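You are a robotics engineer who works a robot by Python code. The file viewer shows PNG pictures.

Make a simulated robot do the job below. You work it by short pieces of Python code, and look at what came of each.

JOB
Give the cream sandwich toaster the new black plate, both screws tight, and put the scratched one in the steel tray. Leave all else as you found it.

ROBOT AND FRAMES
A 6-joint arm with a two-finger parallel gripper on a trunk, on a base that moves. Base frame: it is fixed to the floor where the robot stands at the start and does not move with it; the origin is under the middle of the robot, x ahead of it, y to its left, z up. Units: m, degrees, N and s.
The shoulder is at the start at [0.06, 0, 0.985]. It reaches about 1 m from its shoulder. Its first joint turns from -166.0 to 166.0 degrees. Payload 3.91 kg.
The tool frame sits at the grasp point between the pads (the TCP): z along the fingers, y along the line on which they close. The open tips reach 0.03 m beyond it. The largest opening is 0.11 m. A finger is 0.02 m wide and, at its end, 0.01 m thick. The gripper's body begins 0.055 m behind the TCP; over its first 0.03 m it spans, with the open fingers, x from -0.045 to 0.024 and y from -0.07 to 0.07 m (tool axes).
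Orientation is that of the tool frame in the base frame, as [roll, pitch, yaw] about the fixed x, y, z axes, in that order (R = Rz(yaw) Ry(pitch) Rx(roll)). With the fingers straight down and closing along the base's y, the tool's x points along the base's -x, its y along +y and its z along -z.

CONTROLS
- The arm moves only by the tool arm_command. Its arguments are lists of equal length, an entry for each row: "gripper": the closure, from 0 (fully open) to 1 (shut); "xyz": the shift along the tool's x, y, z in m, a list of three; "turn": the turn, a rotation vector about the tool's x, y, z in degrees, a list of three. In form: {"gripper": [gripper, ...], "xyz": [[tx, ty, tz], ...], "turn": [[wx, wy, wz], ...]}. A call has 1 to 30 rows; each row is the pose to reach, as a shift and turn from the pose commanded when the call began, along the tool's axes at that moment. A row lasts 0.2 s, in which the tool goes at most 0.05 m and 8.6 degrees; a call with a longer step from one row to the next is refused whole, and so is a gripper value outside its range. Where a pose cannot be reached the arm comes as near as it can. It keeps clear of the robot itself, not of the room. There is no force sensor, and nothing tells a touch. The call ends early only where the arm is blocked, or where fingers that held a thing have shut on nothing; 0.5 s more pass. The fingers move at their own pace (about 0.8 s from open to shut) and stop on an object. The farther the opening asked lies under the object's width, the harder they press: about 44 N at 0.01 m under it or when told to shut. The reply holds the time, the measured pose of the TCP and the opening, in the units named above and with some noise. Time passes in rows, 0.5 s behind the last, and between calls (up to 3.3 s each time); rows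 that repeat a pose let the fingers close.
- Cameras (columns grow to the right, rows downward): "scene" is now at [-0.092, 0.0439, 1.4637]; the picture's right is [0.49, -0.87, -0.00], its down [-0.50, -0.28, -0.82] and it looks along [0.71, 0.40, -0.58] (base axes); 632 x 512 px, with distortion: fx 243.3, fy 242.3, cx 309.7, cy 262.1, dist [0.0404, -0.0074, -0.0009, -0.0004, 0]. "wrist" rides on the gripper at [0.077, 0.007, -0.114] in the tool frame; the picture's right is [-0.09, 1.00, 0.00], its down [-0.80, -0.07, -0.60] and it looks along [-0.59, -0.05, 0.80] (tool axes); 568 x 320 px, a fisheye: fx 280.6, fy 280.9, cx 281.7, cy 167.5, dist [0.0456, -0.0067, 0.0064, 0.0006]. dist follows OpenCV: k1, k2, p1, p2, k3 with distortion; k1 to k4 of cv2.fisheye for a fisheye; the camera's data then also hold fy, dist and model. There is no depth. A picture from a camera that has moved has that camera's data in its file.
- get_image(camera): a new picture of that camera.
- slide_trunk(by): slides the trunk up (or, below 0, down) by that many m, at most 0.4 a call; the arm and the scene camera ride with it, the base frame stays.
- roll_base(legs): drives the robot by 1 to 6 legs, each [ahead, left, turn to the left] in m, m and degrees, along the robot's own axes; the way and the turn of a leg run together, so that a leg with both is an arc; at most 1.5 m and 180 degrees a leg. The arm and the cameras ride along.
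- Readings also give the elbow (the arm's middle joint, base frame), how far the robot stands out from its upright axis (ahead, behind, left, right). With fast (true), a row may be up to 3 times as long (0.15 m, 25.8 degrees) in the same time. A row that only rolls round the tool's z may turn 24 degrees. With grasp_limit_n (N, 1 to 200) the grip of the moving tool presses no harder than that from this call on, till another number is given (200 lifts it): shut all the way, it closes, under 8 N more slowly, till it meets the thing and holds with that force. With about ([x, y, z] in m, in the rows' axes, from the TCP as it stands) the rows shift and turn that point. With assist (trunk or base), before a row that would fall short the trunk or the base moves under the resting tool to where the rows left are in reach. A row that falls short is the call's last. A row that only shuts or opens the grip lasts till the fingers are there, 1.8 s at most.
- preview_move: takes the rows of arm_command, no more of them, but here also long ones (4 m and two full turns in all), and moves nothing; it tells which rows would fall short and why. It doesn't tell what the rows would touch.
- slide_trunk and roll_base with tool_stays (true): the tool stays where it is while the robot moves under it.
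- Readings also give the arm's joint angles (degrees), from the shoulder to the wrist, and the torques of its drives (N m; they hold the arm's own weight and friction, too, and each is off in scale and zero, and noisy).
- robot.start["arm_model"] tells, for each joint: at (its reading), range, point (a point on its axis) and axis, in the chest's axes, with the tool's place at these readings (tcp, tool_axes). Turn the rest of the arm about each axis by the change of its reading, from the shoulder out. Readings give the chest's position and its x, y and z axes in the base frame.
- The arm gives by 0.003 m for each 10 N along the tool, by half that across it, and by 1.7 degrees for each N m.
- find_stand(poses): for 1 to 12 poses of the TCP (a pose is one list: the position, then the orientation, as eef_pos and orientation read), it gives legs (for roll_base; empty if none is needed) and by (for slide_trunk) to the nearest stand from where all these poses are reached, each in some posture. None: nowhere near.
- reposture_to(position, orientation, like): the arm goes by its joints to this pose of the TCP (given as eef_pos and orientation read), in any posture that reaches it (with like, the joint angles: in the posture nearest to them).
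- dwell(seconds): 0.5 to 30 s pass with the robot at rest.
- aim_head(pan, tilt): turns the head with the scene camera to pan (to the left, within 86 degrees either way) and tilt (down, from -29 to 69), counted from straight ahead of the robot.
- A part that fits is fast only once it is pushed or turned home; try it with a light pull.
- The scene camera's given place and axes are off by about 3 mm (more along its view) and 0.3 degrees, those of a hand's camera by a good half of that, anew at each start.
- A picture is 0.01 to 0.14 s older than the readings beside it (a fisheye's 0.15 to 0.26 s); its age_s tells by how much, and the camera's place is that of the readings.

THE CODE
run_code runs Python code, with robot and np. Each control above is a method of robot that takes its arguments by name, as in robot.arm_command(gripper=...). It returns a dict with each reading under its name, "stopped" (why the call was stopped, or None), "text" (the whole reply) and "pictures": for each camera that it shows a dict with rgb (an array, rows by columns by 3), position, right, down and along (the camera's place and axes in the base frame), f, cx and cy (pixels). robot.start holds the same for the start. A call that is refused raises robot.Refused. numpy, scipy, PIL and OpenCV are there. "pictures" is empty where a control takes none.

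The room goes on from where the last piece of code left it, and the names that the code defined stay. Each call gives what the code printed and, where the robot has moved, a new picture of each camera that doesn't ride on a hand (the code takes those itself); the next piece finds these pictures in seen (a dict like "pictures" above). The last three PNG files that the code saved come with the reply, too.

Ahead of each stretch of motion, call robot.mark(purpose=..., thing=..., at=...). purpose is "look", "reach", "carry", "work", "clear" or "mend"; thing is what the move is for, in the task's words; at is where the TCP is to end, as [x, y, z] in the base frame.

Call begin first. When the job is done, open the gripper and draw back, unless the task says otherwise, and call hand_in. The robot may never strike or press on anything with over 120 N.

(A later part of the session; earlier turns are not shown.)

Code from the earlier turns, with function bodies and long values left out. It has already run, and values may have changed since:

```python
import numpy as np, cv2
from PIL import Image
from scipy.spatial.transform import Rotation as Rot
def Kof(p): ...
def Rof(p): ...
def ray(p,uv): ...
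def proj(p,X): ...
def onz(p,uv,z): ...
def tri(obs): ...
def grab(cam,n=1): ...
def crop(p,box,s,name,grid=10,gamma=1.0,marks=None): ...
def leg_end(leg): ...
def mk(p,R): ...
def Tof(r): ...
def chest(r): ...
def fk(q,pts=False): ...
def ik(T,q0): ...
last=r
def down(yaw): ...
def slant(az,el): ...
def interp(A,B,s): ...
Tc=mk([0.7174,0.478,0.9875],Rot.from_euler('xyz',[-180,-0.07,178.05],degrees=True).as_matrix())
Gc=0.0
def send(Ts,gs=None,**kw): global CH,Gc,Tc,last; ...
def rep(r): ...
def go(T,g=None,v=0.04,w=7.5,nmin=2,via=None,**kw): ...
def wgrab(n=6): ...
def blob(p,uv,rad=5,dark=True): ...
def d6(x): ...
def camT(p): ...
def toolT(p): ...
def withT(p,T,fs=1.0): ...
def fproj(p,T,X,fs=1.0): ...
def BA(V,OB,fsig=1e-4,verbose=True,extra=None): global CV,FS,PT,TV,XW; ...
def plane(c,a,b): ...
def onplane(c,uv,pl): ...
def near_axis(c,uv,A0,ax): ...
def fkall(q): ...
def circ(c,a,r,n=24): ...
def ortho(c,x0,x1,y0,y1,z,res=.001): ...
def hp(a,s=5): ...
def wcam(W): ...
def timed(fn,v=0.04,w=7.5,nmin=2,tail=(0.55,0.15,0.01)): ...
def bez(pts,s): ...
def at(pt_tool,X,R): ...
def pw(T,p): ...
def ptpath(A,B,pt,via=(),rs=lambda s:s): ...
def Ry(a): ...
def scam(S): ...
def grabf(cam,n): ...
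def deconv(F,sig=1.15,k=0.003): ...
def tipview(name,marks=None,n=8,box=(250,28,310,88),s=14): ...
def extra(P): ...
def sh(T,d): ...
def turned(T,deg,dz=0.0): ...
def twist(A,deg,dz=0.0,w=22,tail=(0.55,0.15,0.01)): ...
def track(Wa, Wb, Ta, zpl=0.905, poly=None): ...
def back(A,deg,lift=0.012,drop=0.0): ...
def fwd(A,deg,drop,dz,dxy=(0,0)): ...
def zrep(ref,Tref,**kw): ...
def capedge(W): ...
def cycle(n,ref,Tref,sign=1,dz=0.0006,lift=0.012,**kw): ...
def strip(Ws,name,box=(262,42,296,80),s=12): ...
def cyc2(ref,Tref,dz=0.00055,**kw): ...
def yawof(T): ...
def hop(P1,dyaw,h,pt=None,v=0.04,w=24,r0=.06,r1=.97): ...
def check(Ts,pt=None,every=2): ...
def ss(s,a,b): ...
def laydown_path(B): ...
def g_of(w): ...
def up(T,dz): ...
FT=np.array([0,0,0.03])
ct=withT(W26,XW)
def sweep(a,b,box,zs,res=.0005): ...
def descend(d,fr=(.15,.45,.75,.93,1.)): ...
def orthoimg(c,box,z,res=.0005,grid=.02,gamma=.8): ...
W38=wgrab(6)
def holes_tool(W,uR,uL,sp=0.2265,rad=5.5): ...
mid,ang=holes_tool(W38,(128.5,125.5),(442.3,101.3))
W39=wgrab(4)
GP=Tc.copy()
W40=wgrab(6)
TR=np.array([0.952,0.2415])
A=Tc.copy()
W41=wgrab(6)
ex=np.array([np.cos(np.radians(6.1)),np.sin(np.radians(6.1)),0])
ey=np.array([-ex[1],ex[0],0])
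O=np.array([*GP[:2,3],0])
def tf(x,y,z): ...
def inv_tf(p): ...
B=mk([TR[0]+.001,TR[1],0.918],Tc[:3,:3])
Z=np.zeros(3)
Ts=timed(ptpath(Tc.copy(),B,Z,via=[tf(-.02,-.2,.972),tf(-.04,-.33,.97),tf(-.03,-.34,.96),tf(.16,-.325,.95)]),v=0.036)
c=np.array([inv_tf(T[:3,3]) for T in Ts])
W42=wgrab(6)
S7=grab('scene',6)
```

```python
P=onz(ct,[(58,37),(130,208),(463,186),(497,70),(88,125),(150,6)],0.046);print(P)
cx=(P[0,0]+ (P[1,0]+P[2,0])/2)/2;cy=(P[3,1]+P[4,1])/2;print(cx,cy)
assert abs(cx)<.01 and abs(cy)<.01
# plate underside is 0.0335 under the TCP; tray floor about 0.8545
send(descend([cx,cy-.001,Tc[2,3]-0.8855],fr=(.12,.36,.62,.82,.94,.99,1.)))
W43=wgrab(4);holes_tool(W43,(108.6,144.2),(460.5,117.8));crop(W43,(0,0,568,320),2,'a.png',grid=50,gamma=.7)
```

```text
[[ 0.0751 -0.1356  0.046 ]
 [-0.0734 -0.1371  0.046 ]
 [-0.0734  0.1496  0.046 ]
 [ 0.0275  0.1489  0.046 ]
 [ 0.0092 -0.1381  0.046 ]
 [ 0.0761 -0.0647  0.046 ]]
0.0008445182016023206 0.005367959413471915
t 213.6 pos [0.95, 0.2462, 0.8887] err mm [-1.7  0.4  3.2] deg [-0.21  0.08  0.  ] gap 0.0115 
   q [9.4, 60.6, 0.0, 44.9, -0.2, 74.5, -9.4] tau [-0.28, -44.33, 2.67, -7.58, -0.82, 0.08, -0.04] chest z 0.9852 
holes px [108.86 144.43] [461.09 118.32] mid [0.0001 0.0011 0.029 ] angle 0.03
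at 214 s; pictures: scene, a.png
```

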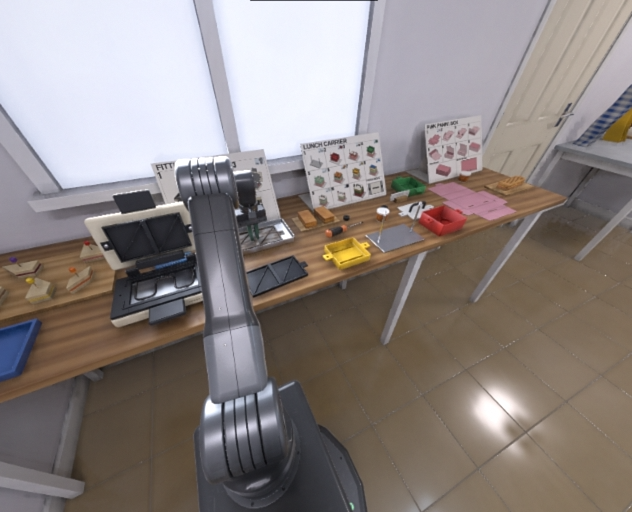

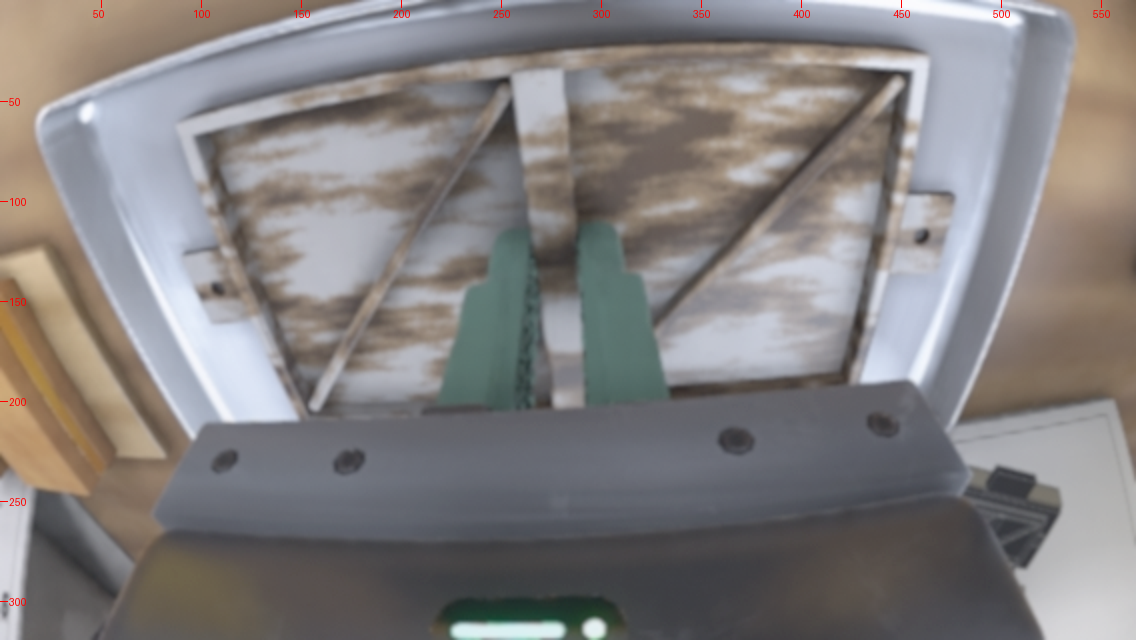

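```python
A=up(Tc,-.0018)
NC=(PT['lugL']+PT['lugR'])/2
robot.mark(purpose='clear',thing="the scratched plate",at=up(A,.03)[:3,3].tolist())
send([A,A,A,A,up(A,.005),up(A,.017),up(A,.027),up(A,.03)],[1.0]+[g_of(.03)]*7)
W44=wgrab(2)
robot.mark(purpose='reach',thing="the new black plate",at=[*NC[:2],0.885])
Ts=hop([NC[0]+.0012,NC[1]+.001,0.881],4.5,0.915,pt=FT,v=0.042,w=8)
send(Ts)
W45=wgrab(6);m=proj(wcam(W45),[PT['lugR'],PT['lugL']]);print(m)
crop(W44,(0,0,568,320),2,'a.png',grid=50,gamma=.7);crop(W45,(60,0,500,220),3,'b.png',grid=10,gamma=.7)
S8=grab('scene',6);crop(S7,(95,240,215,335),10,'c.png',gamma=.6)
```

```text
t 216.0 pos [0.9505, 0.245, 0.9175] err mm [-1.2 -0.8  3.8] deg [-0.01  0.1   0.  ] gap 0.0304 
   q [9.5, 59.1, 0.0, 43.3, 0.0, 77.6, -9.6] tau [-0.2, -42.15, 2.45, -7.09, -0.84, 0.14, -0.03] chest z 0.9851 
t 218.1 pos [0.7237, 0.2142, 0.9143] err mm [-2.7 -0.9  3.3] deg [-0.1  -0.02  0.1 ] gap 0.0304 
   q [15.0, 34.6, 0.0, 90.6, -0.1, 54.6, -19.6] tau [-0.73, -27.07, 2.4, -5.45, -0.84, 0.16, -0.03] chest z 0.9845 
[[129.1064 124.6551]
 [439.7502 101.4198]]
at 218 s; pictures: scene, a.png, b.png, c.png
```

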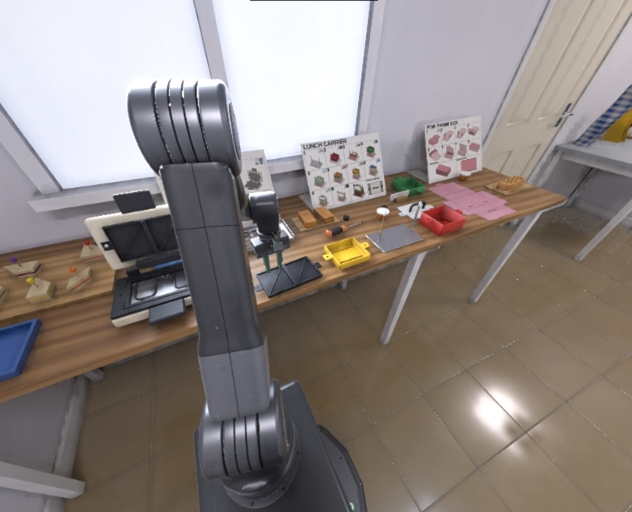

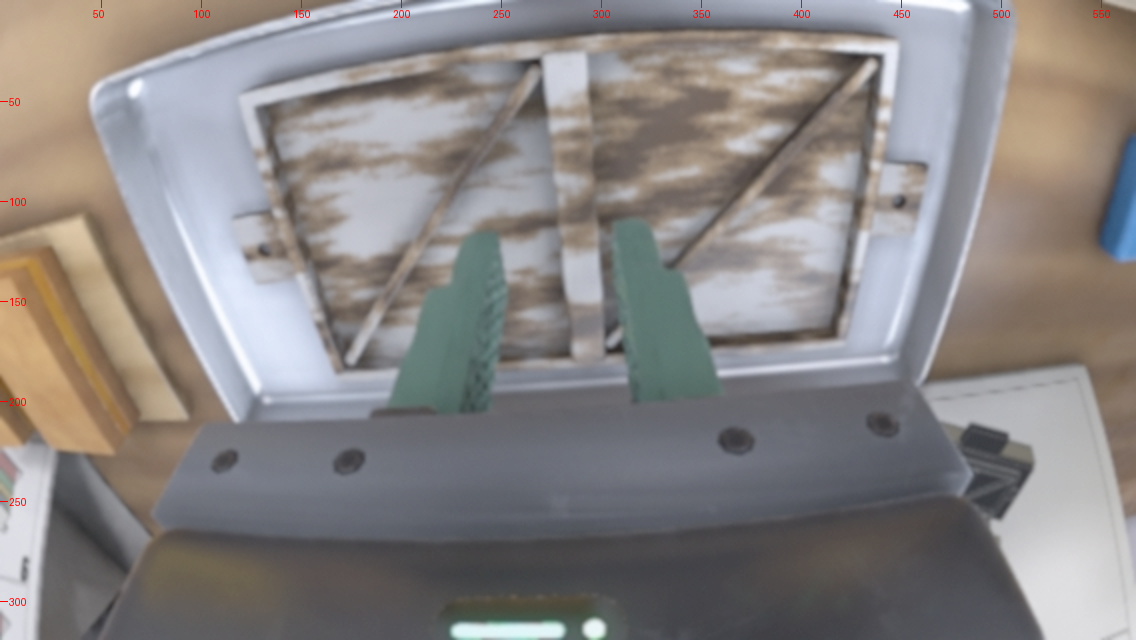

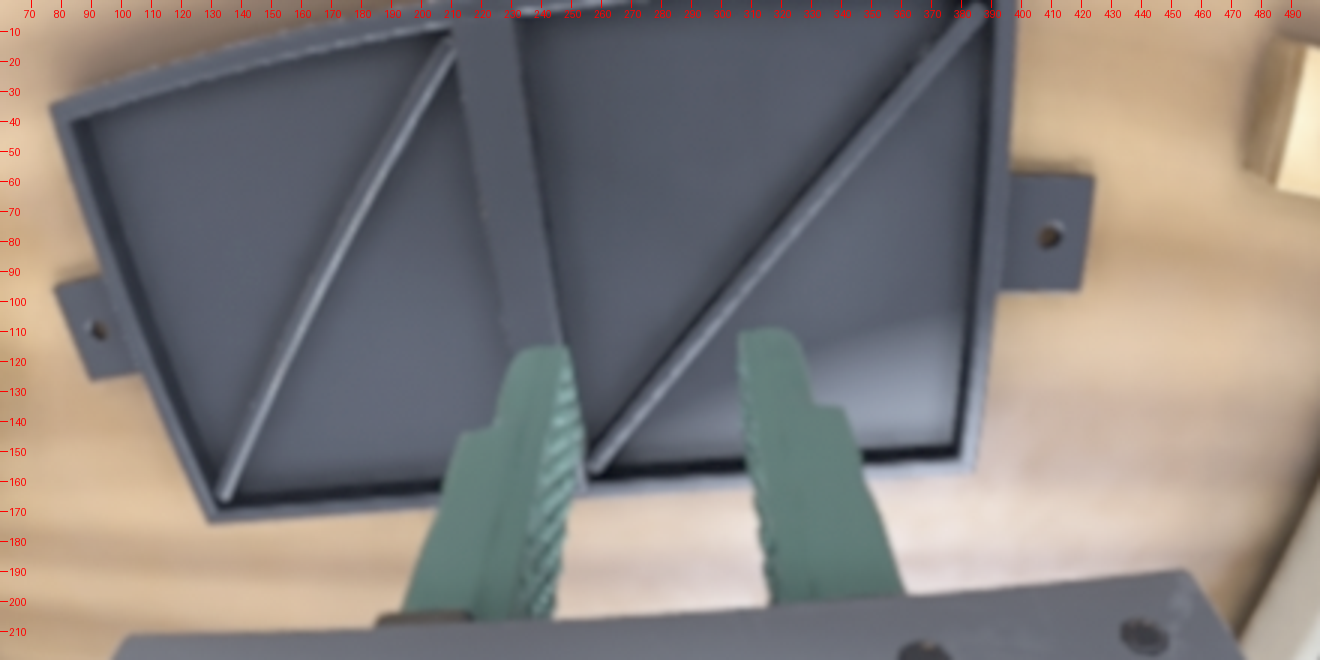

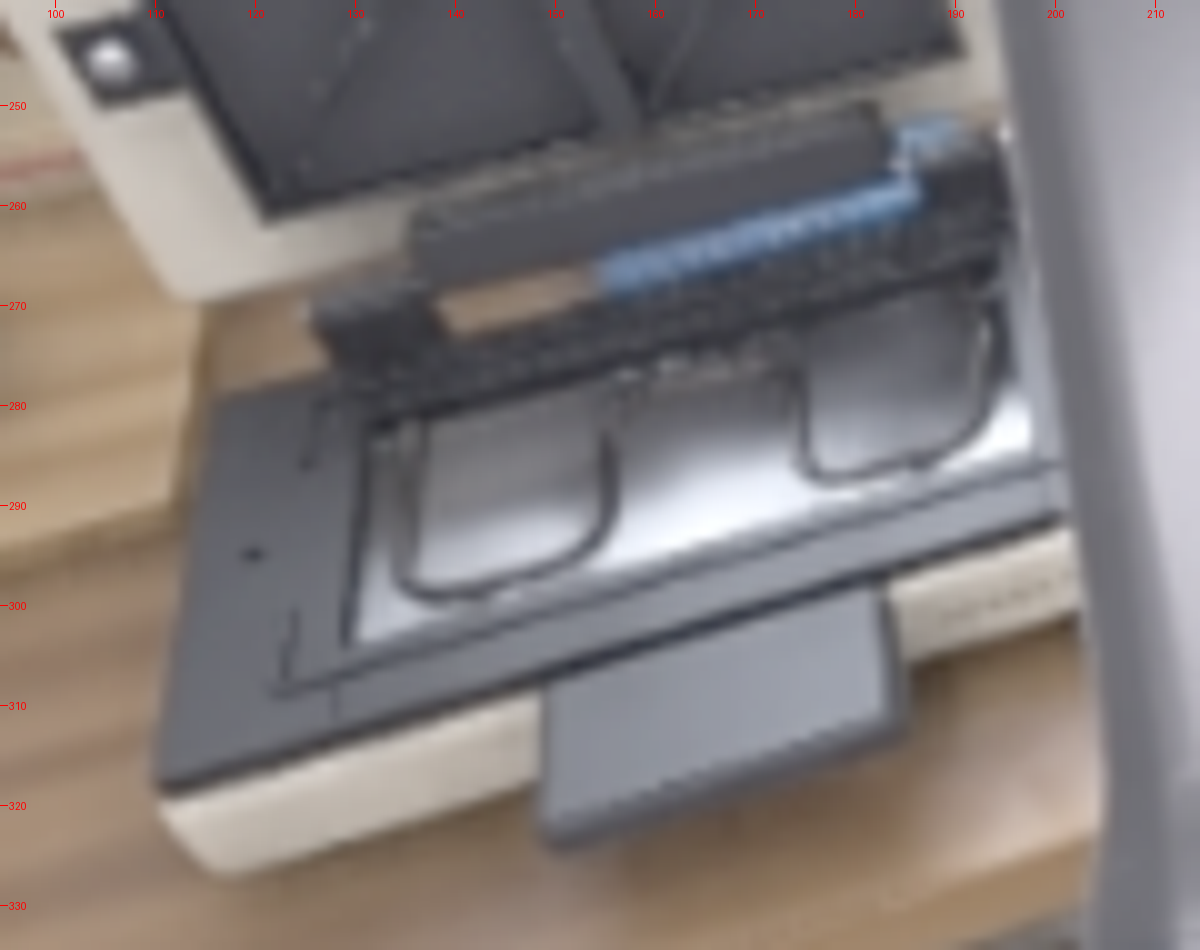

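```python
S8=grab('scene',6);W45b=wgrab(6)
ims=[]
for S in (S7,S8):
    crop(S,(200,200,380,320),6,'_t.jpg');ims.append(np.array(Image.open('_t.jpg')))
Image.fromarray(np.concatenate(ims,0)).save('a.png')
names=['lugR','lugL','holeR','holeL','bBR','deckFR','ylug2','pBR','pBL']
crop(W45b,(0,0,568,320),2,'b.png',grid=50,gamma=.7,marks=proj(wcam(W45b),[PT[n] for n in names]))
print(last['text']);print(np.array([pw(T,FT) for T in Ts]))
print(W45b['position'],W45['position'],W45b['age_s'])
crop(W44,(0,0,568,320),2,'c.png',grid=50,gamma=.7,marks=proj(wcam(W44),[PT[n] for n in ['paper2','t8']]))
```

```text
time_s: 218.1
eef_pos: [0.7237, 0.2142, 0.9143]
orientation: [-179.9, 0.0, -169.3]
finger_gap: 0.0304
joint angles: [15.0, 34.6, 0.0, 90.6, -0.1, 54.6, -19.6]
joint torques: [-0.73, -27.07, 2.4, -5.45, -0.84, 0.16, -0.03]
elbow: [0.4707, 0.3183, 1.366]
joints allow a turn about the tool's z of: [190.0, -150.0]
trunk travel left (down, up): [-0.4, 0.14]
robot x, y, heading: [0.2147, 0.3415, 5.8]
stands out: [0.566, 0.28, 0.28, 0.28]
chest position: [0.2121, 0.3462, 0.9845]
chest axes: [[0.9944, 0.1055, -0.0011], [-0.1055, 0.9944, 0.0005], [0.0012, -0.0004, 1.0]]
head pan, tilt: [-24.9, 42.0]
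[[0.9495 0.2455 0.8978]
 [0.9239 0.242  0.9088]
 [0.8881 0.2371 0.9109]
 [0.8522 0.2322 0.9102]
 [0.8164 0.2274 0.9077]
 [0.7807 0.2225 0.9034]
 [0.7457 0.2177 0.8956]
 [0.7285 0.2154 0.8862]
 [0.7264 0.2151 0.8814]
 [0.7264 0.2151 0.881 ]]
[0.6473 0.2045 1.0275] [0.6473 0.2045 1.0275] 0.226
at 218 s; pictures: a.png, b.png, c.png
```

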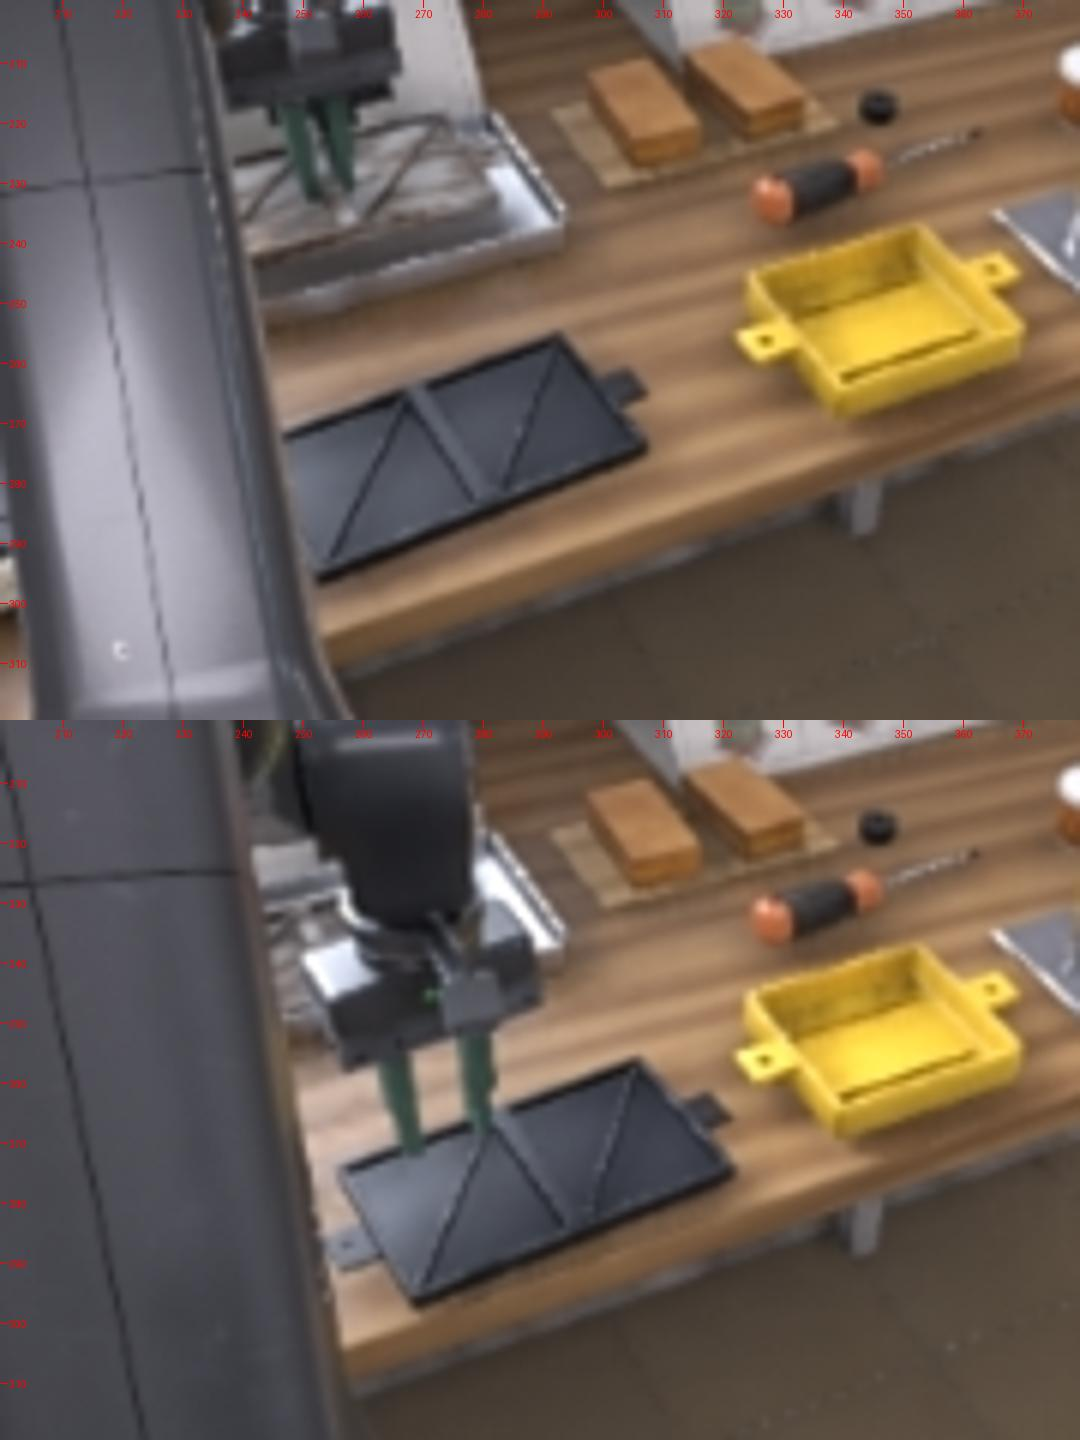

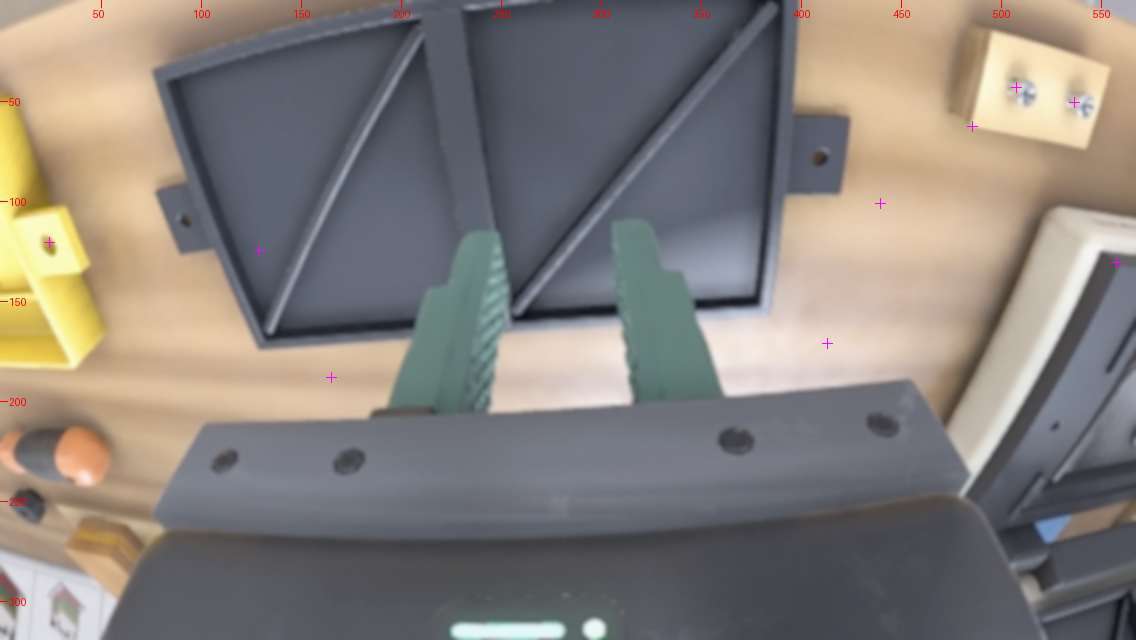

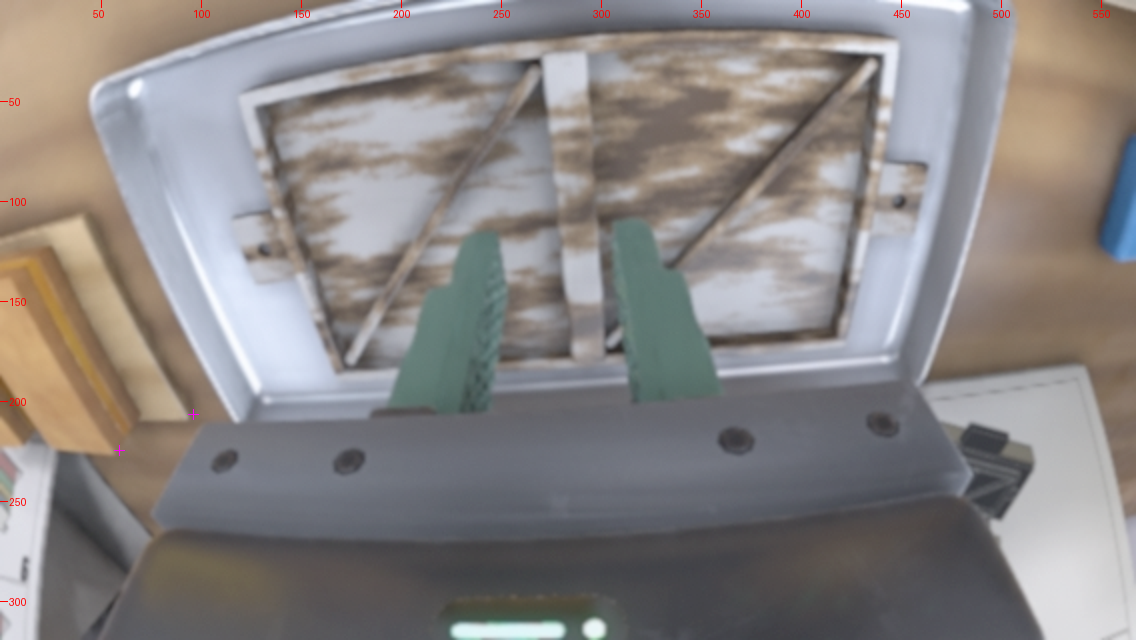

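```python
def holes_px(a,b,sp=0.2265):
    P=onz(ct,[a,b],0.05);k=sp/np.linalg.norm(P[0]-P[1]);P=ct['position']+(P-ct['position'])*k
    d=P[1]-P[0];an=np.degrees(np.arctan2(-d[0],d[1]));print('mid',P.mean(0),'angle',round(an,2));return P.mean(0),an
mid,ang=holes_px((92.2,109.2),(409.6,77.8))
C=onz(ct,[(76,34.5),(129,174.3),(385,156.5)],mid[2]-.0075);print(C,(C[0]+C[2])/2,np.degrees(np.arctan2(-(C[2]-C[1])[0],(C[2]-C[1])[1])))
def Rz(a): return Rot.from_euler('z',a,degrees=True).as_matrix()
A=Tc.copy();B=A@mk([mid[0],mid[1]-.0005,mid[2]-0.0297],Rz(ang));print(B[:3,3])
robot.mark(purpose='reach',thing="the new black plate",at=B[:3,3].tolist())
Ts=timed(ptpath(A,B,Z,via=[[*B[:2,3],A[2,3]],[*B[:2,3],A[2,3]-.008]],rs=lambda s:min(1,2*s)),v=0.016)
send(Ts,np.linspace(Gc,g_of(.025),len(Ts)))
W46=wgrab(6);crop(W46,(60,0,500,220),3,'b.png',grid=10,gamma=.7,marks=[(108.65,144.2),(460.6,117.8)])
```

```text
mid [ 0.0162 -0.0255  0.058 ] angle 0.08
[[ 0.0725 -0.1239  0.0505]
 [-0.0405 -0.1246  0.0505]
 [-0.0408  0.0739  0.0505]] [ 0.0158 -0.025   0.0505] 0.07138884970802019
[0.7153 0.1865 0.8827]
t 220.3 pos [0.7149, 0.1857, 0.8941] err mm [-0.4 -0.8 11.4] deg [-0.62 -0.52 -0.02] gap 0.0241 
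   q [18.3, 36.5, 0.0, 91.7, -0.7, 51.2, -22.3] tau [0.46, -13.86, 2.63, 1.04, 0.4, 0.19, -0.12] chest z 0.9846
at 220 s; pictures: scene, b.png
```

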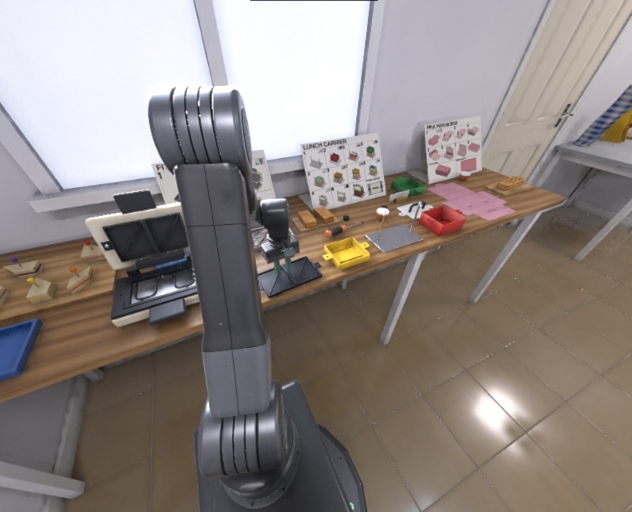

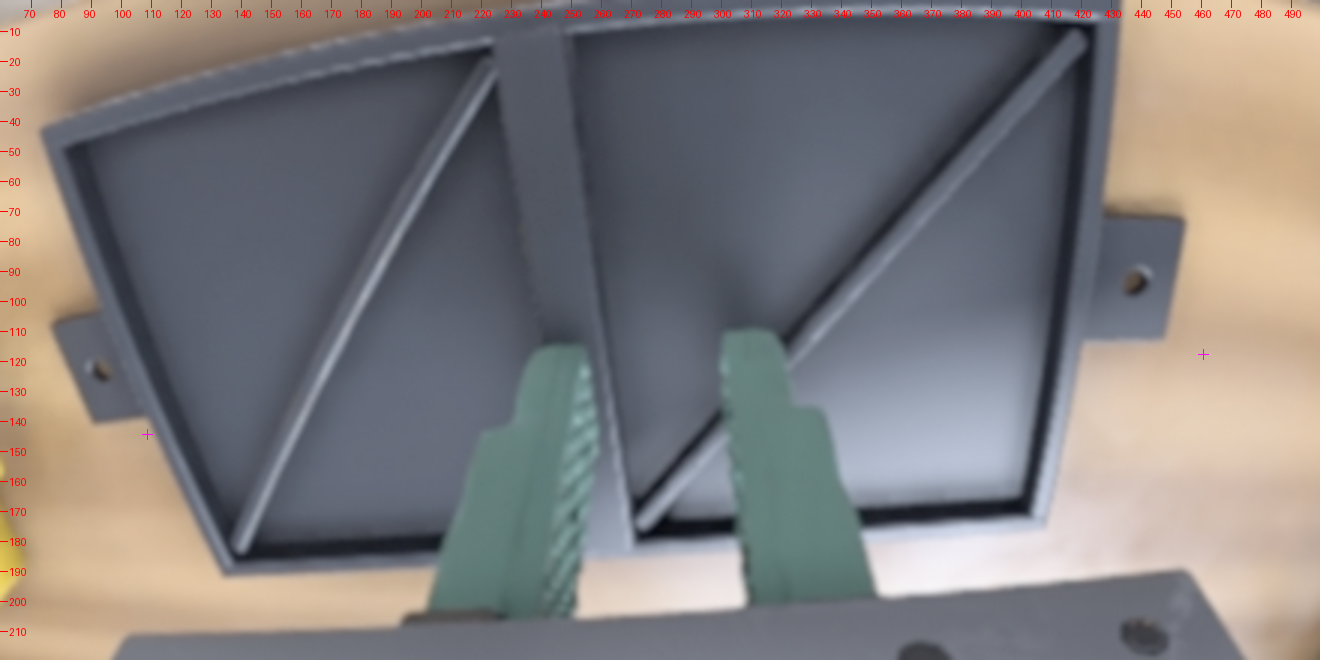

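```python
mid,ang=holes_px((92.2,122.7),(438.2,92.7))
A=Tc.copy();B=A@mk([mid[0],mid[1]-.0005,-0.020],Rz(ang));print(B[:3,3])
robot.mark(purpose='mend',thing="the new black plate",at=B[:3,3].tolist())
U=up(A,0.017)
send([up(A,.008),U]+[interp(U,B,s) for s in (.25,.65,.92,.995,1.)],[g_of(.028)]*7)
W47=wgrab(6);crop(W47,(60,0,500,220),3,'b.png',grid=10,gamma=.7)
S9=grab('scene',6)
ims=[]
for S in (S8,S9):
    crop(S,(240,230,350,305),8,'_t.jpg');ims.append(np.array(Image.open('_t.jpg')))
Image.fromarray(np.concatenate(ims,0)).save('a.png')
```

```text
mid [ 0.0133 -0.0135  0.0387] angle 0.07
[0.7047 0.1703 0.9027]
t 222.0 pos [0.704, 0.1708, 0.9056] err mm [-0.7  0.5  2.9] deg [ 0.02 -0.1   0.05] gap 0.0283 
   q [20.7, 34.9, 0.0, 91.7, 0.0, 53.3, -25.2] tau [-0.32, -27.05, 2.6, -5.3, -0.77, -0.01, -0.01] chest z 0.9847
at 222 s; pictures: scene, b.png, a.png
```

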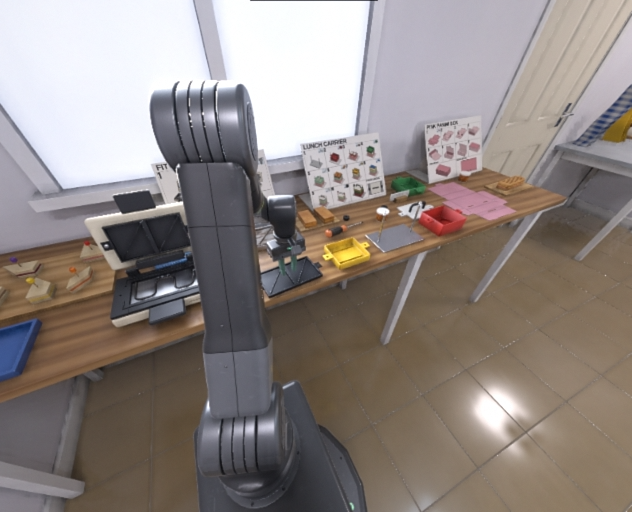

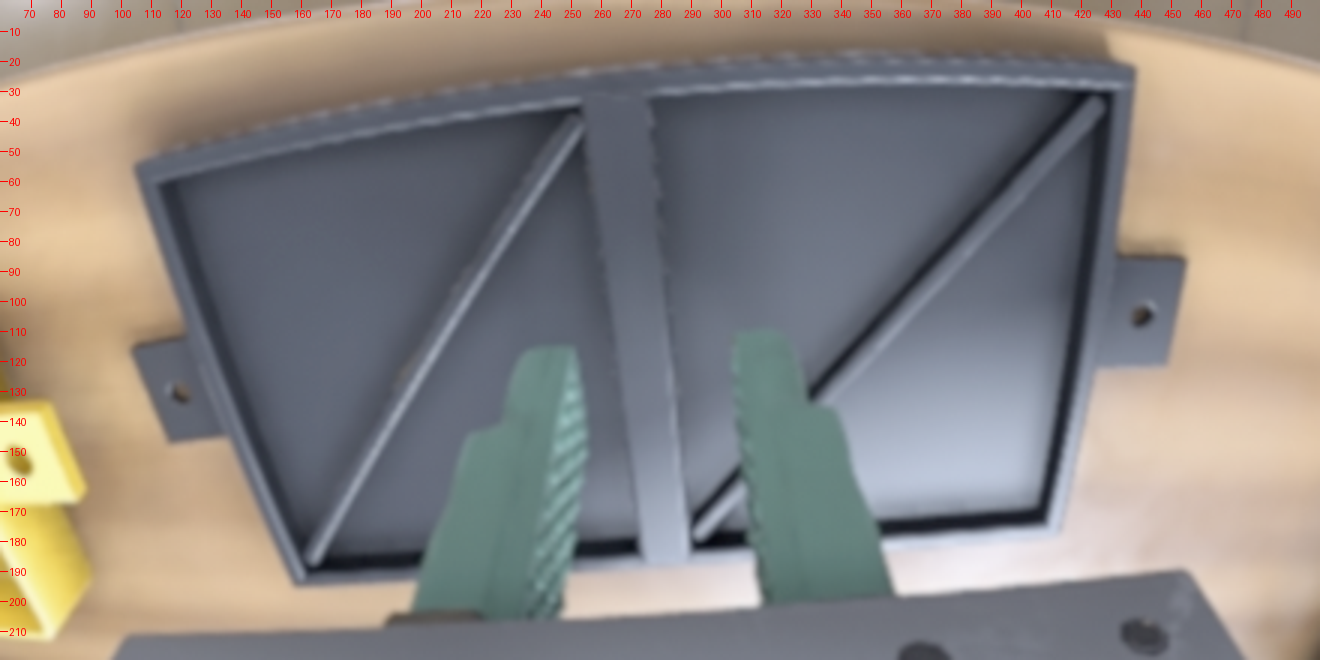

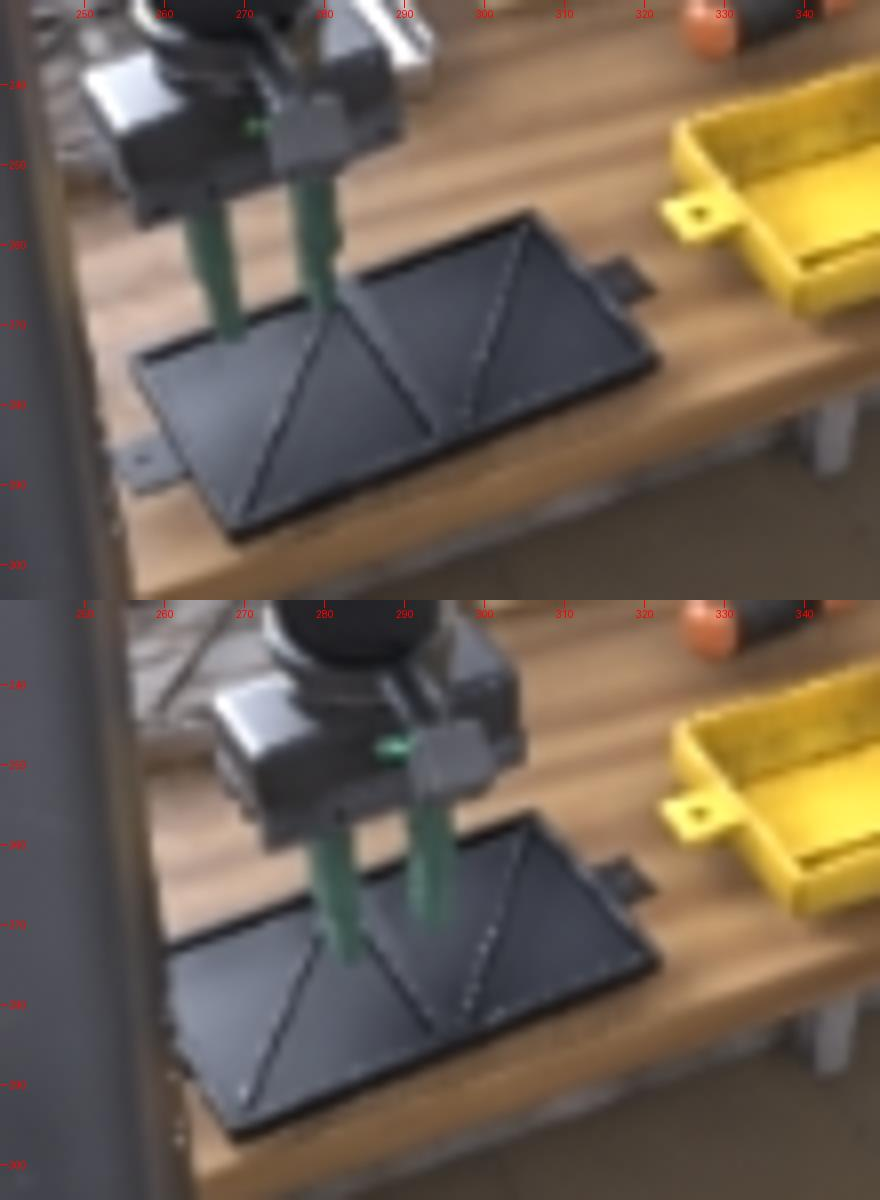

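```python
mid,ang=holes_px((119,130.2),(440.2,104.2))
robot.mark(purpose='reach',thing="the new black plate",at=[0.705,0.169,0.885])
Ts=descend([mid[0]-.0003,mid[1]-.0006,Tc[2,3]-0.8832]);Ts=[T@mk(Z,Rz(ang)) for T in Ts]
send(Ts,np.linspace(Gc,g_of(.022),len(Ts)))
assert last['eef_pos'][2]<0.889
send([Tc.copy()],[1.0])
W48=wgrab(6)
assert 0.010<last['finger_gap']<0.013
robot.mark(purpose='carry',thing="the new black plate",at=GP[:3,3].tolist())
A=Tc.copy();B=up(GP,0.014)
Ts=[up(A,.003)]+timed(ptpath(up(A,.003),B,Z,via=[[*A[:2,3],1.0],[*A[:2,3],0.99],[0.765,0.40,0.975],[*B[:2,3],0.985]],rs=lambda s:ss(s,.2,.8)),v=0.036)
print(np.array([inv_tf(T[:3,3]) for T in Ts]))
crop(W48,(60,0,500,220),3,'b.png',grid=10,gamma=.7,marks=[(108.65,144.2),(460.6,117.8)])
```

```text
mid [-0.0005 -0.003   0.0507] angle -0.15
t 223.2 pos [0.705, 0.1678, 0.8858] err mm [-1.2  0.9  2.6] deg [ 0.1   0.02 -0.  ] gap 0.0225 
   q [21.1, 37.3, 0.0, 92.0, 0.1, 50.8, -25.7] tau [-0.15, -29.08, 1.99, -4.8, -0.68, 0.08, -0.1] chest z 0.9847 
t 224.0 pos [0.7051, 0.1676, 0.8862] err mm [-1.1  0.7  3. ] deg [ 0.16  0.23 -0.  ] gap 0.0114 
   q [21.1, 37.3, 0.0, 91.9, 0.1, 51.0, -25.7] tau [0.31, -28.82, 1.96, -4.5, -0.72, 0.1, -0.06] chest z 0.9847 
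[[-0.089  -0.3704  0.8862]
 [-0.089  -0.3703  0.9004]
 [-0.0884 -0.3688  0.9286]
 [-0.0838 -0.3554  0.9602]
 [-0.074  -0.3252  0.975 ]
 [-0.0637 -0.2917  0.9798]
 [-0.0538 -0.2577  0.9814]
 [-0.0444 -0.2236  0.9814]
 [-0.0356 -0.1893  0.9807]
 [-0.0272 -0.155   0.9793]
 [-0.0195 -0.1205  0.9774]
 [-0.0125 -0.0859  0.9748]
 [-0.0064 -0.0512  0.9708]
 [-0.0016 -0.017   0.9632]
 [-0.0001 -0.0014  0.9524]
 [-0.     -0.      0.9474]
 [ 0.      0.      0.947 ]]
at 224 s; pictures: scene, b.png
```

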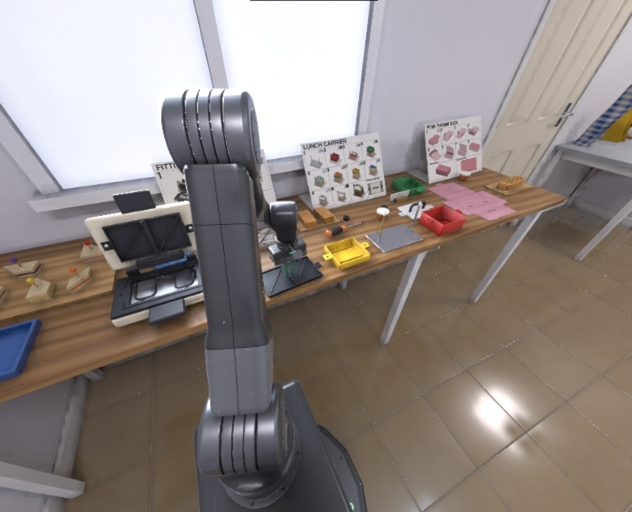

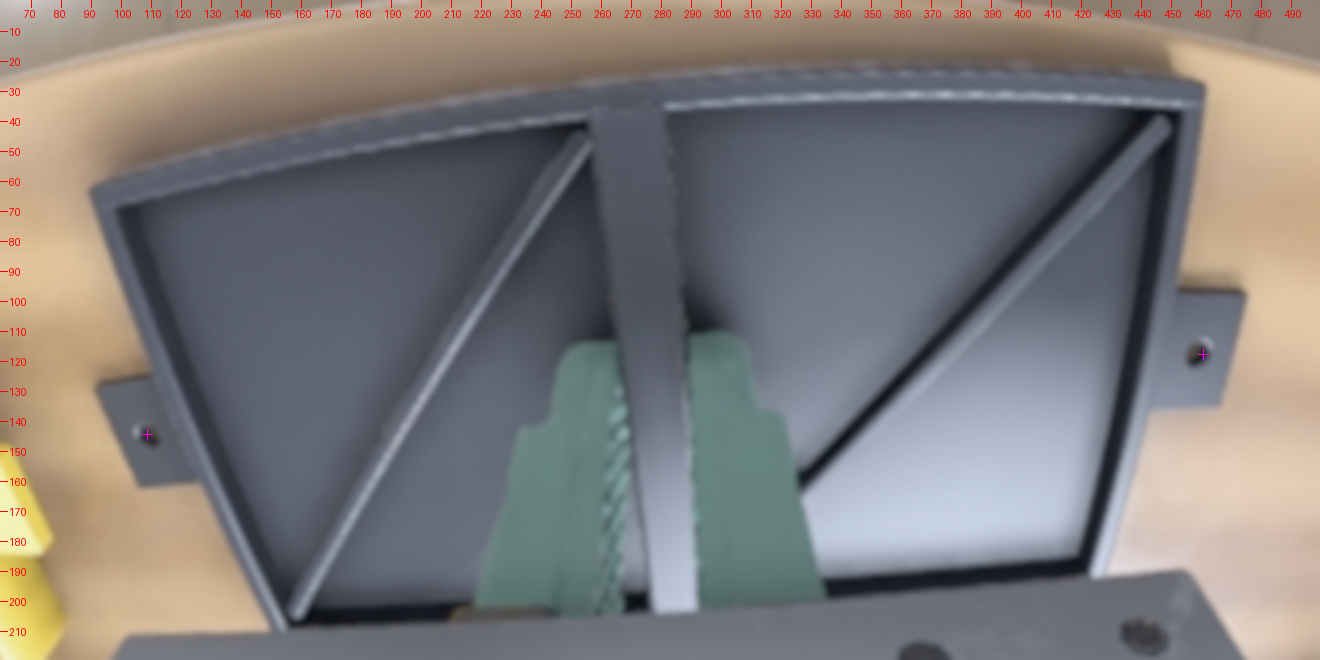

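```python
send(Ts)
W49=wgrab(8)
ims=[]
for W in (W40,W49):
    crop(W,(30,0,530,215),3,'_t.jpg',gamma=.6);ims.append(np.array(Image.open('_t.jpg')))
Image.fromarray(np.concatenate(ims,0)).save('a.png')
```

```text
t 228.2 pos [0.7544, 0.5448, 0.948] err mm [-0.9  0.2  1. ] deg [0.2  0.02 0.3 ] gap 0.0114 
   q [-22.8, 36.6, 0.0, 79.9, 0.2, 63.5, 22.4] tau [0.47, -33.55, 2.56, -6.53, -0.85, 0.05, -0.13] chest z 0.9851
at 228 s; pictures: scene, a.png
```

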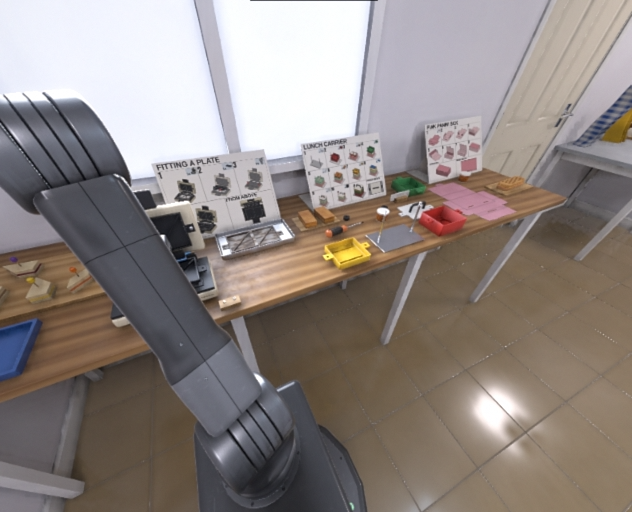

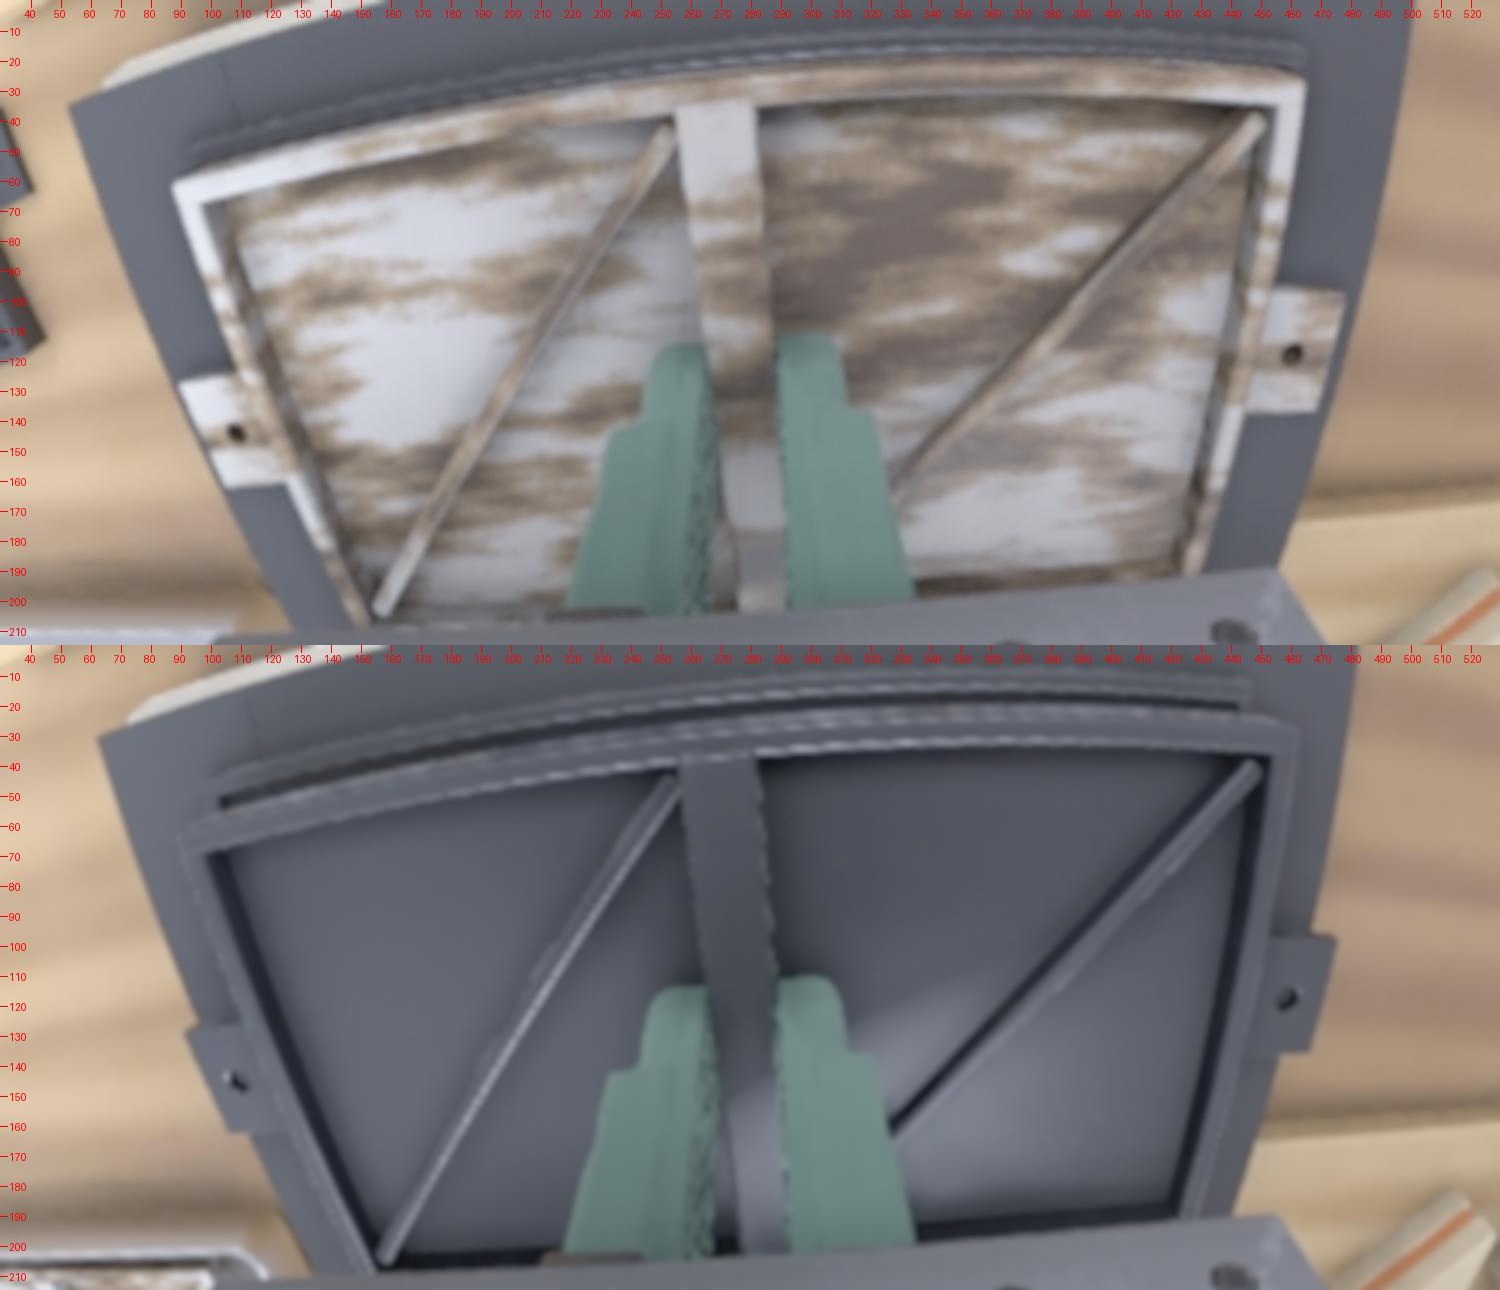

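```python
from scipy.ndimage import map_coordinates
def edgepts(W,a,b,n=12,half=4):
    g=(W['rgb'].astype(float).mean(2));a,b=np.array(a,float),np.array(b,float);t=(b-a)/np.linalg.norm(b-a);nn=np.array([-t[1],t[0]]);out=[]
    for s in np.linspace(0,1,n):
        p=a+(b-a)*s
        for it in range(2):
            o=np.arange(-half,half+.01,.25);pr=np.mean([map_coordinates(g,[(p[1]+k*t[1])+o*nn[1],(p[0]+k*t[0])+o*nn[0]],order=3,mode='nearest') for k in (-1,0,1)],0)
            d=np.abs(np.diff(pr));d=np.clip(d-.45*d.max(),0,None);p=p+nn*((o[:-1]+.125)*d).sum()/d.sum()
        out.append(p)
    return np.array(out)
def deck(W,R_,L_,F_,z):
    E=[onz(ct,np.vstack([edgepts(W,*e,n=6) for e in es]),z) for es in (R_,L_,F_)]
    fr=np.polyfit(E[0][:,0],E[0][:,1],1);fl=np.polyfit(E[1][:,0],E[1][:,1],1)
    print('width %.4f ymid %.4f slopes deg %.2f %.2f  front x %.4f at y %.3f'%(fl[1]-fr[1],(fl[1]+fr[1])/2,np.degrees(fr[0]),np.degrees(fl[0]),E[2][:,0].mean(),E[2][:,1].mean()))
deck(W40,[((55,42),(83,108)),((106,166),(116,187))],[((499,10),(482,85)),((468,140),(461,163))],[((75,26),(140,6))],0.0335)
for z in (.0475,.0485,.0495): deck(W49,[((64,38),(93,108)),((116,166),(124,185))],[((480,10),(468,85)),((454,140),(450,155))],[((84,23),(140,6))],z)
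ims=[]
for W in (W40,W49):
    row=[]
    for box in ((85,120,135,170),(435,90,485,140)):
        crop(W,box,13,'_t.jpg',grid=5,gamma=.6);row.append(np.array(Image.open('_t.jpg')))
    ims.append(np.concatenate(row,1))
Image.fromarray(np.concatenate(ims,0)).save('a.png')
```

```text
width 0.2606 ymid 0.0015 slopes deg 0.12 -0.24  front x 0.0781 at y -0.086
width 0.2612 ymid -0.0022 slopes deg 0.45 0.10  front x 0.0783 at y -0.092
width 0.2628 ymid -0.0022 slopes deg 0.45 0.10  front x 0.0783 at y -0.092
width 0.2645 ymid -0.0023 slopes deg 0.45 0.10  front x 0.0784 at y -0.093
at 228 s; pictures: a.png
```

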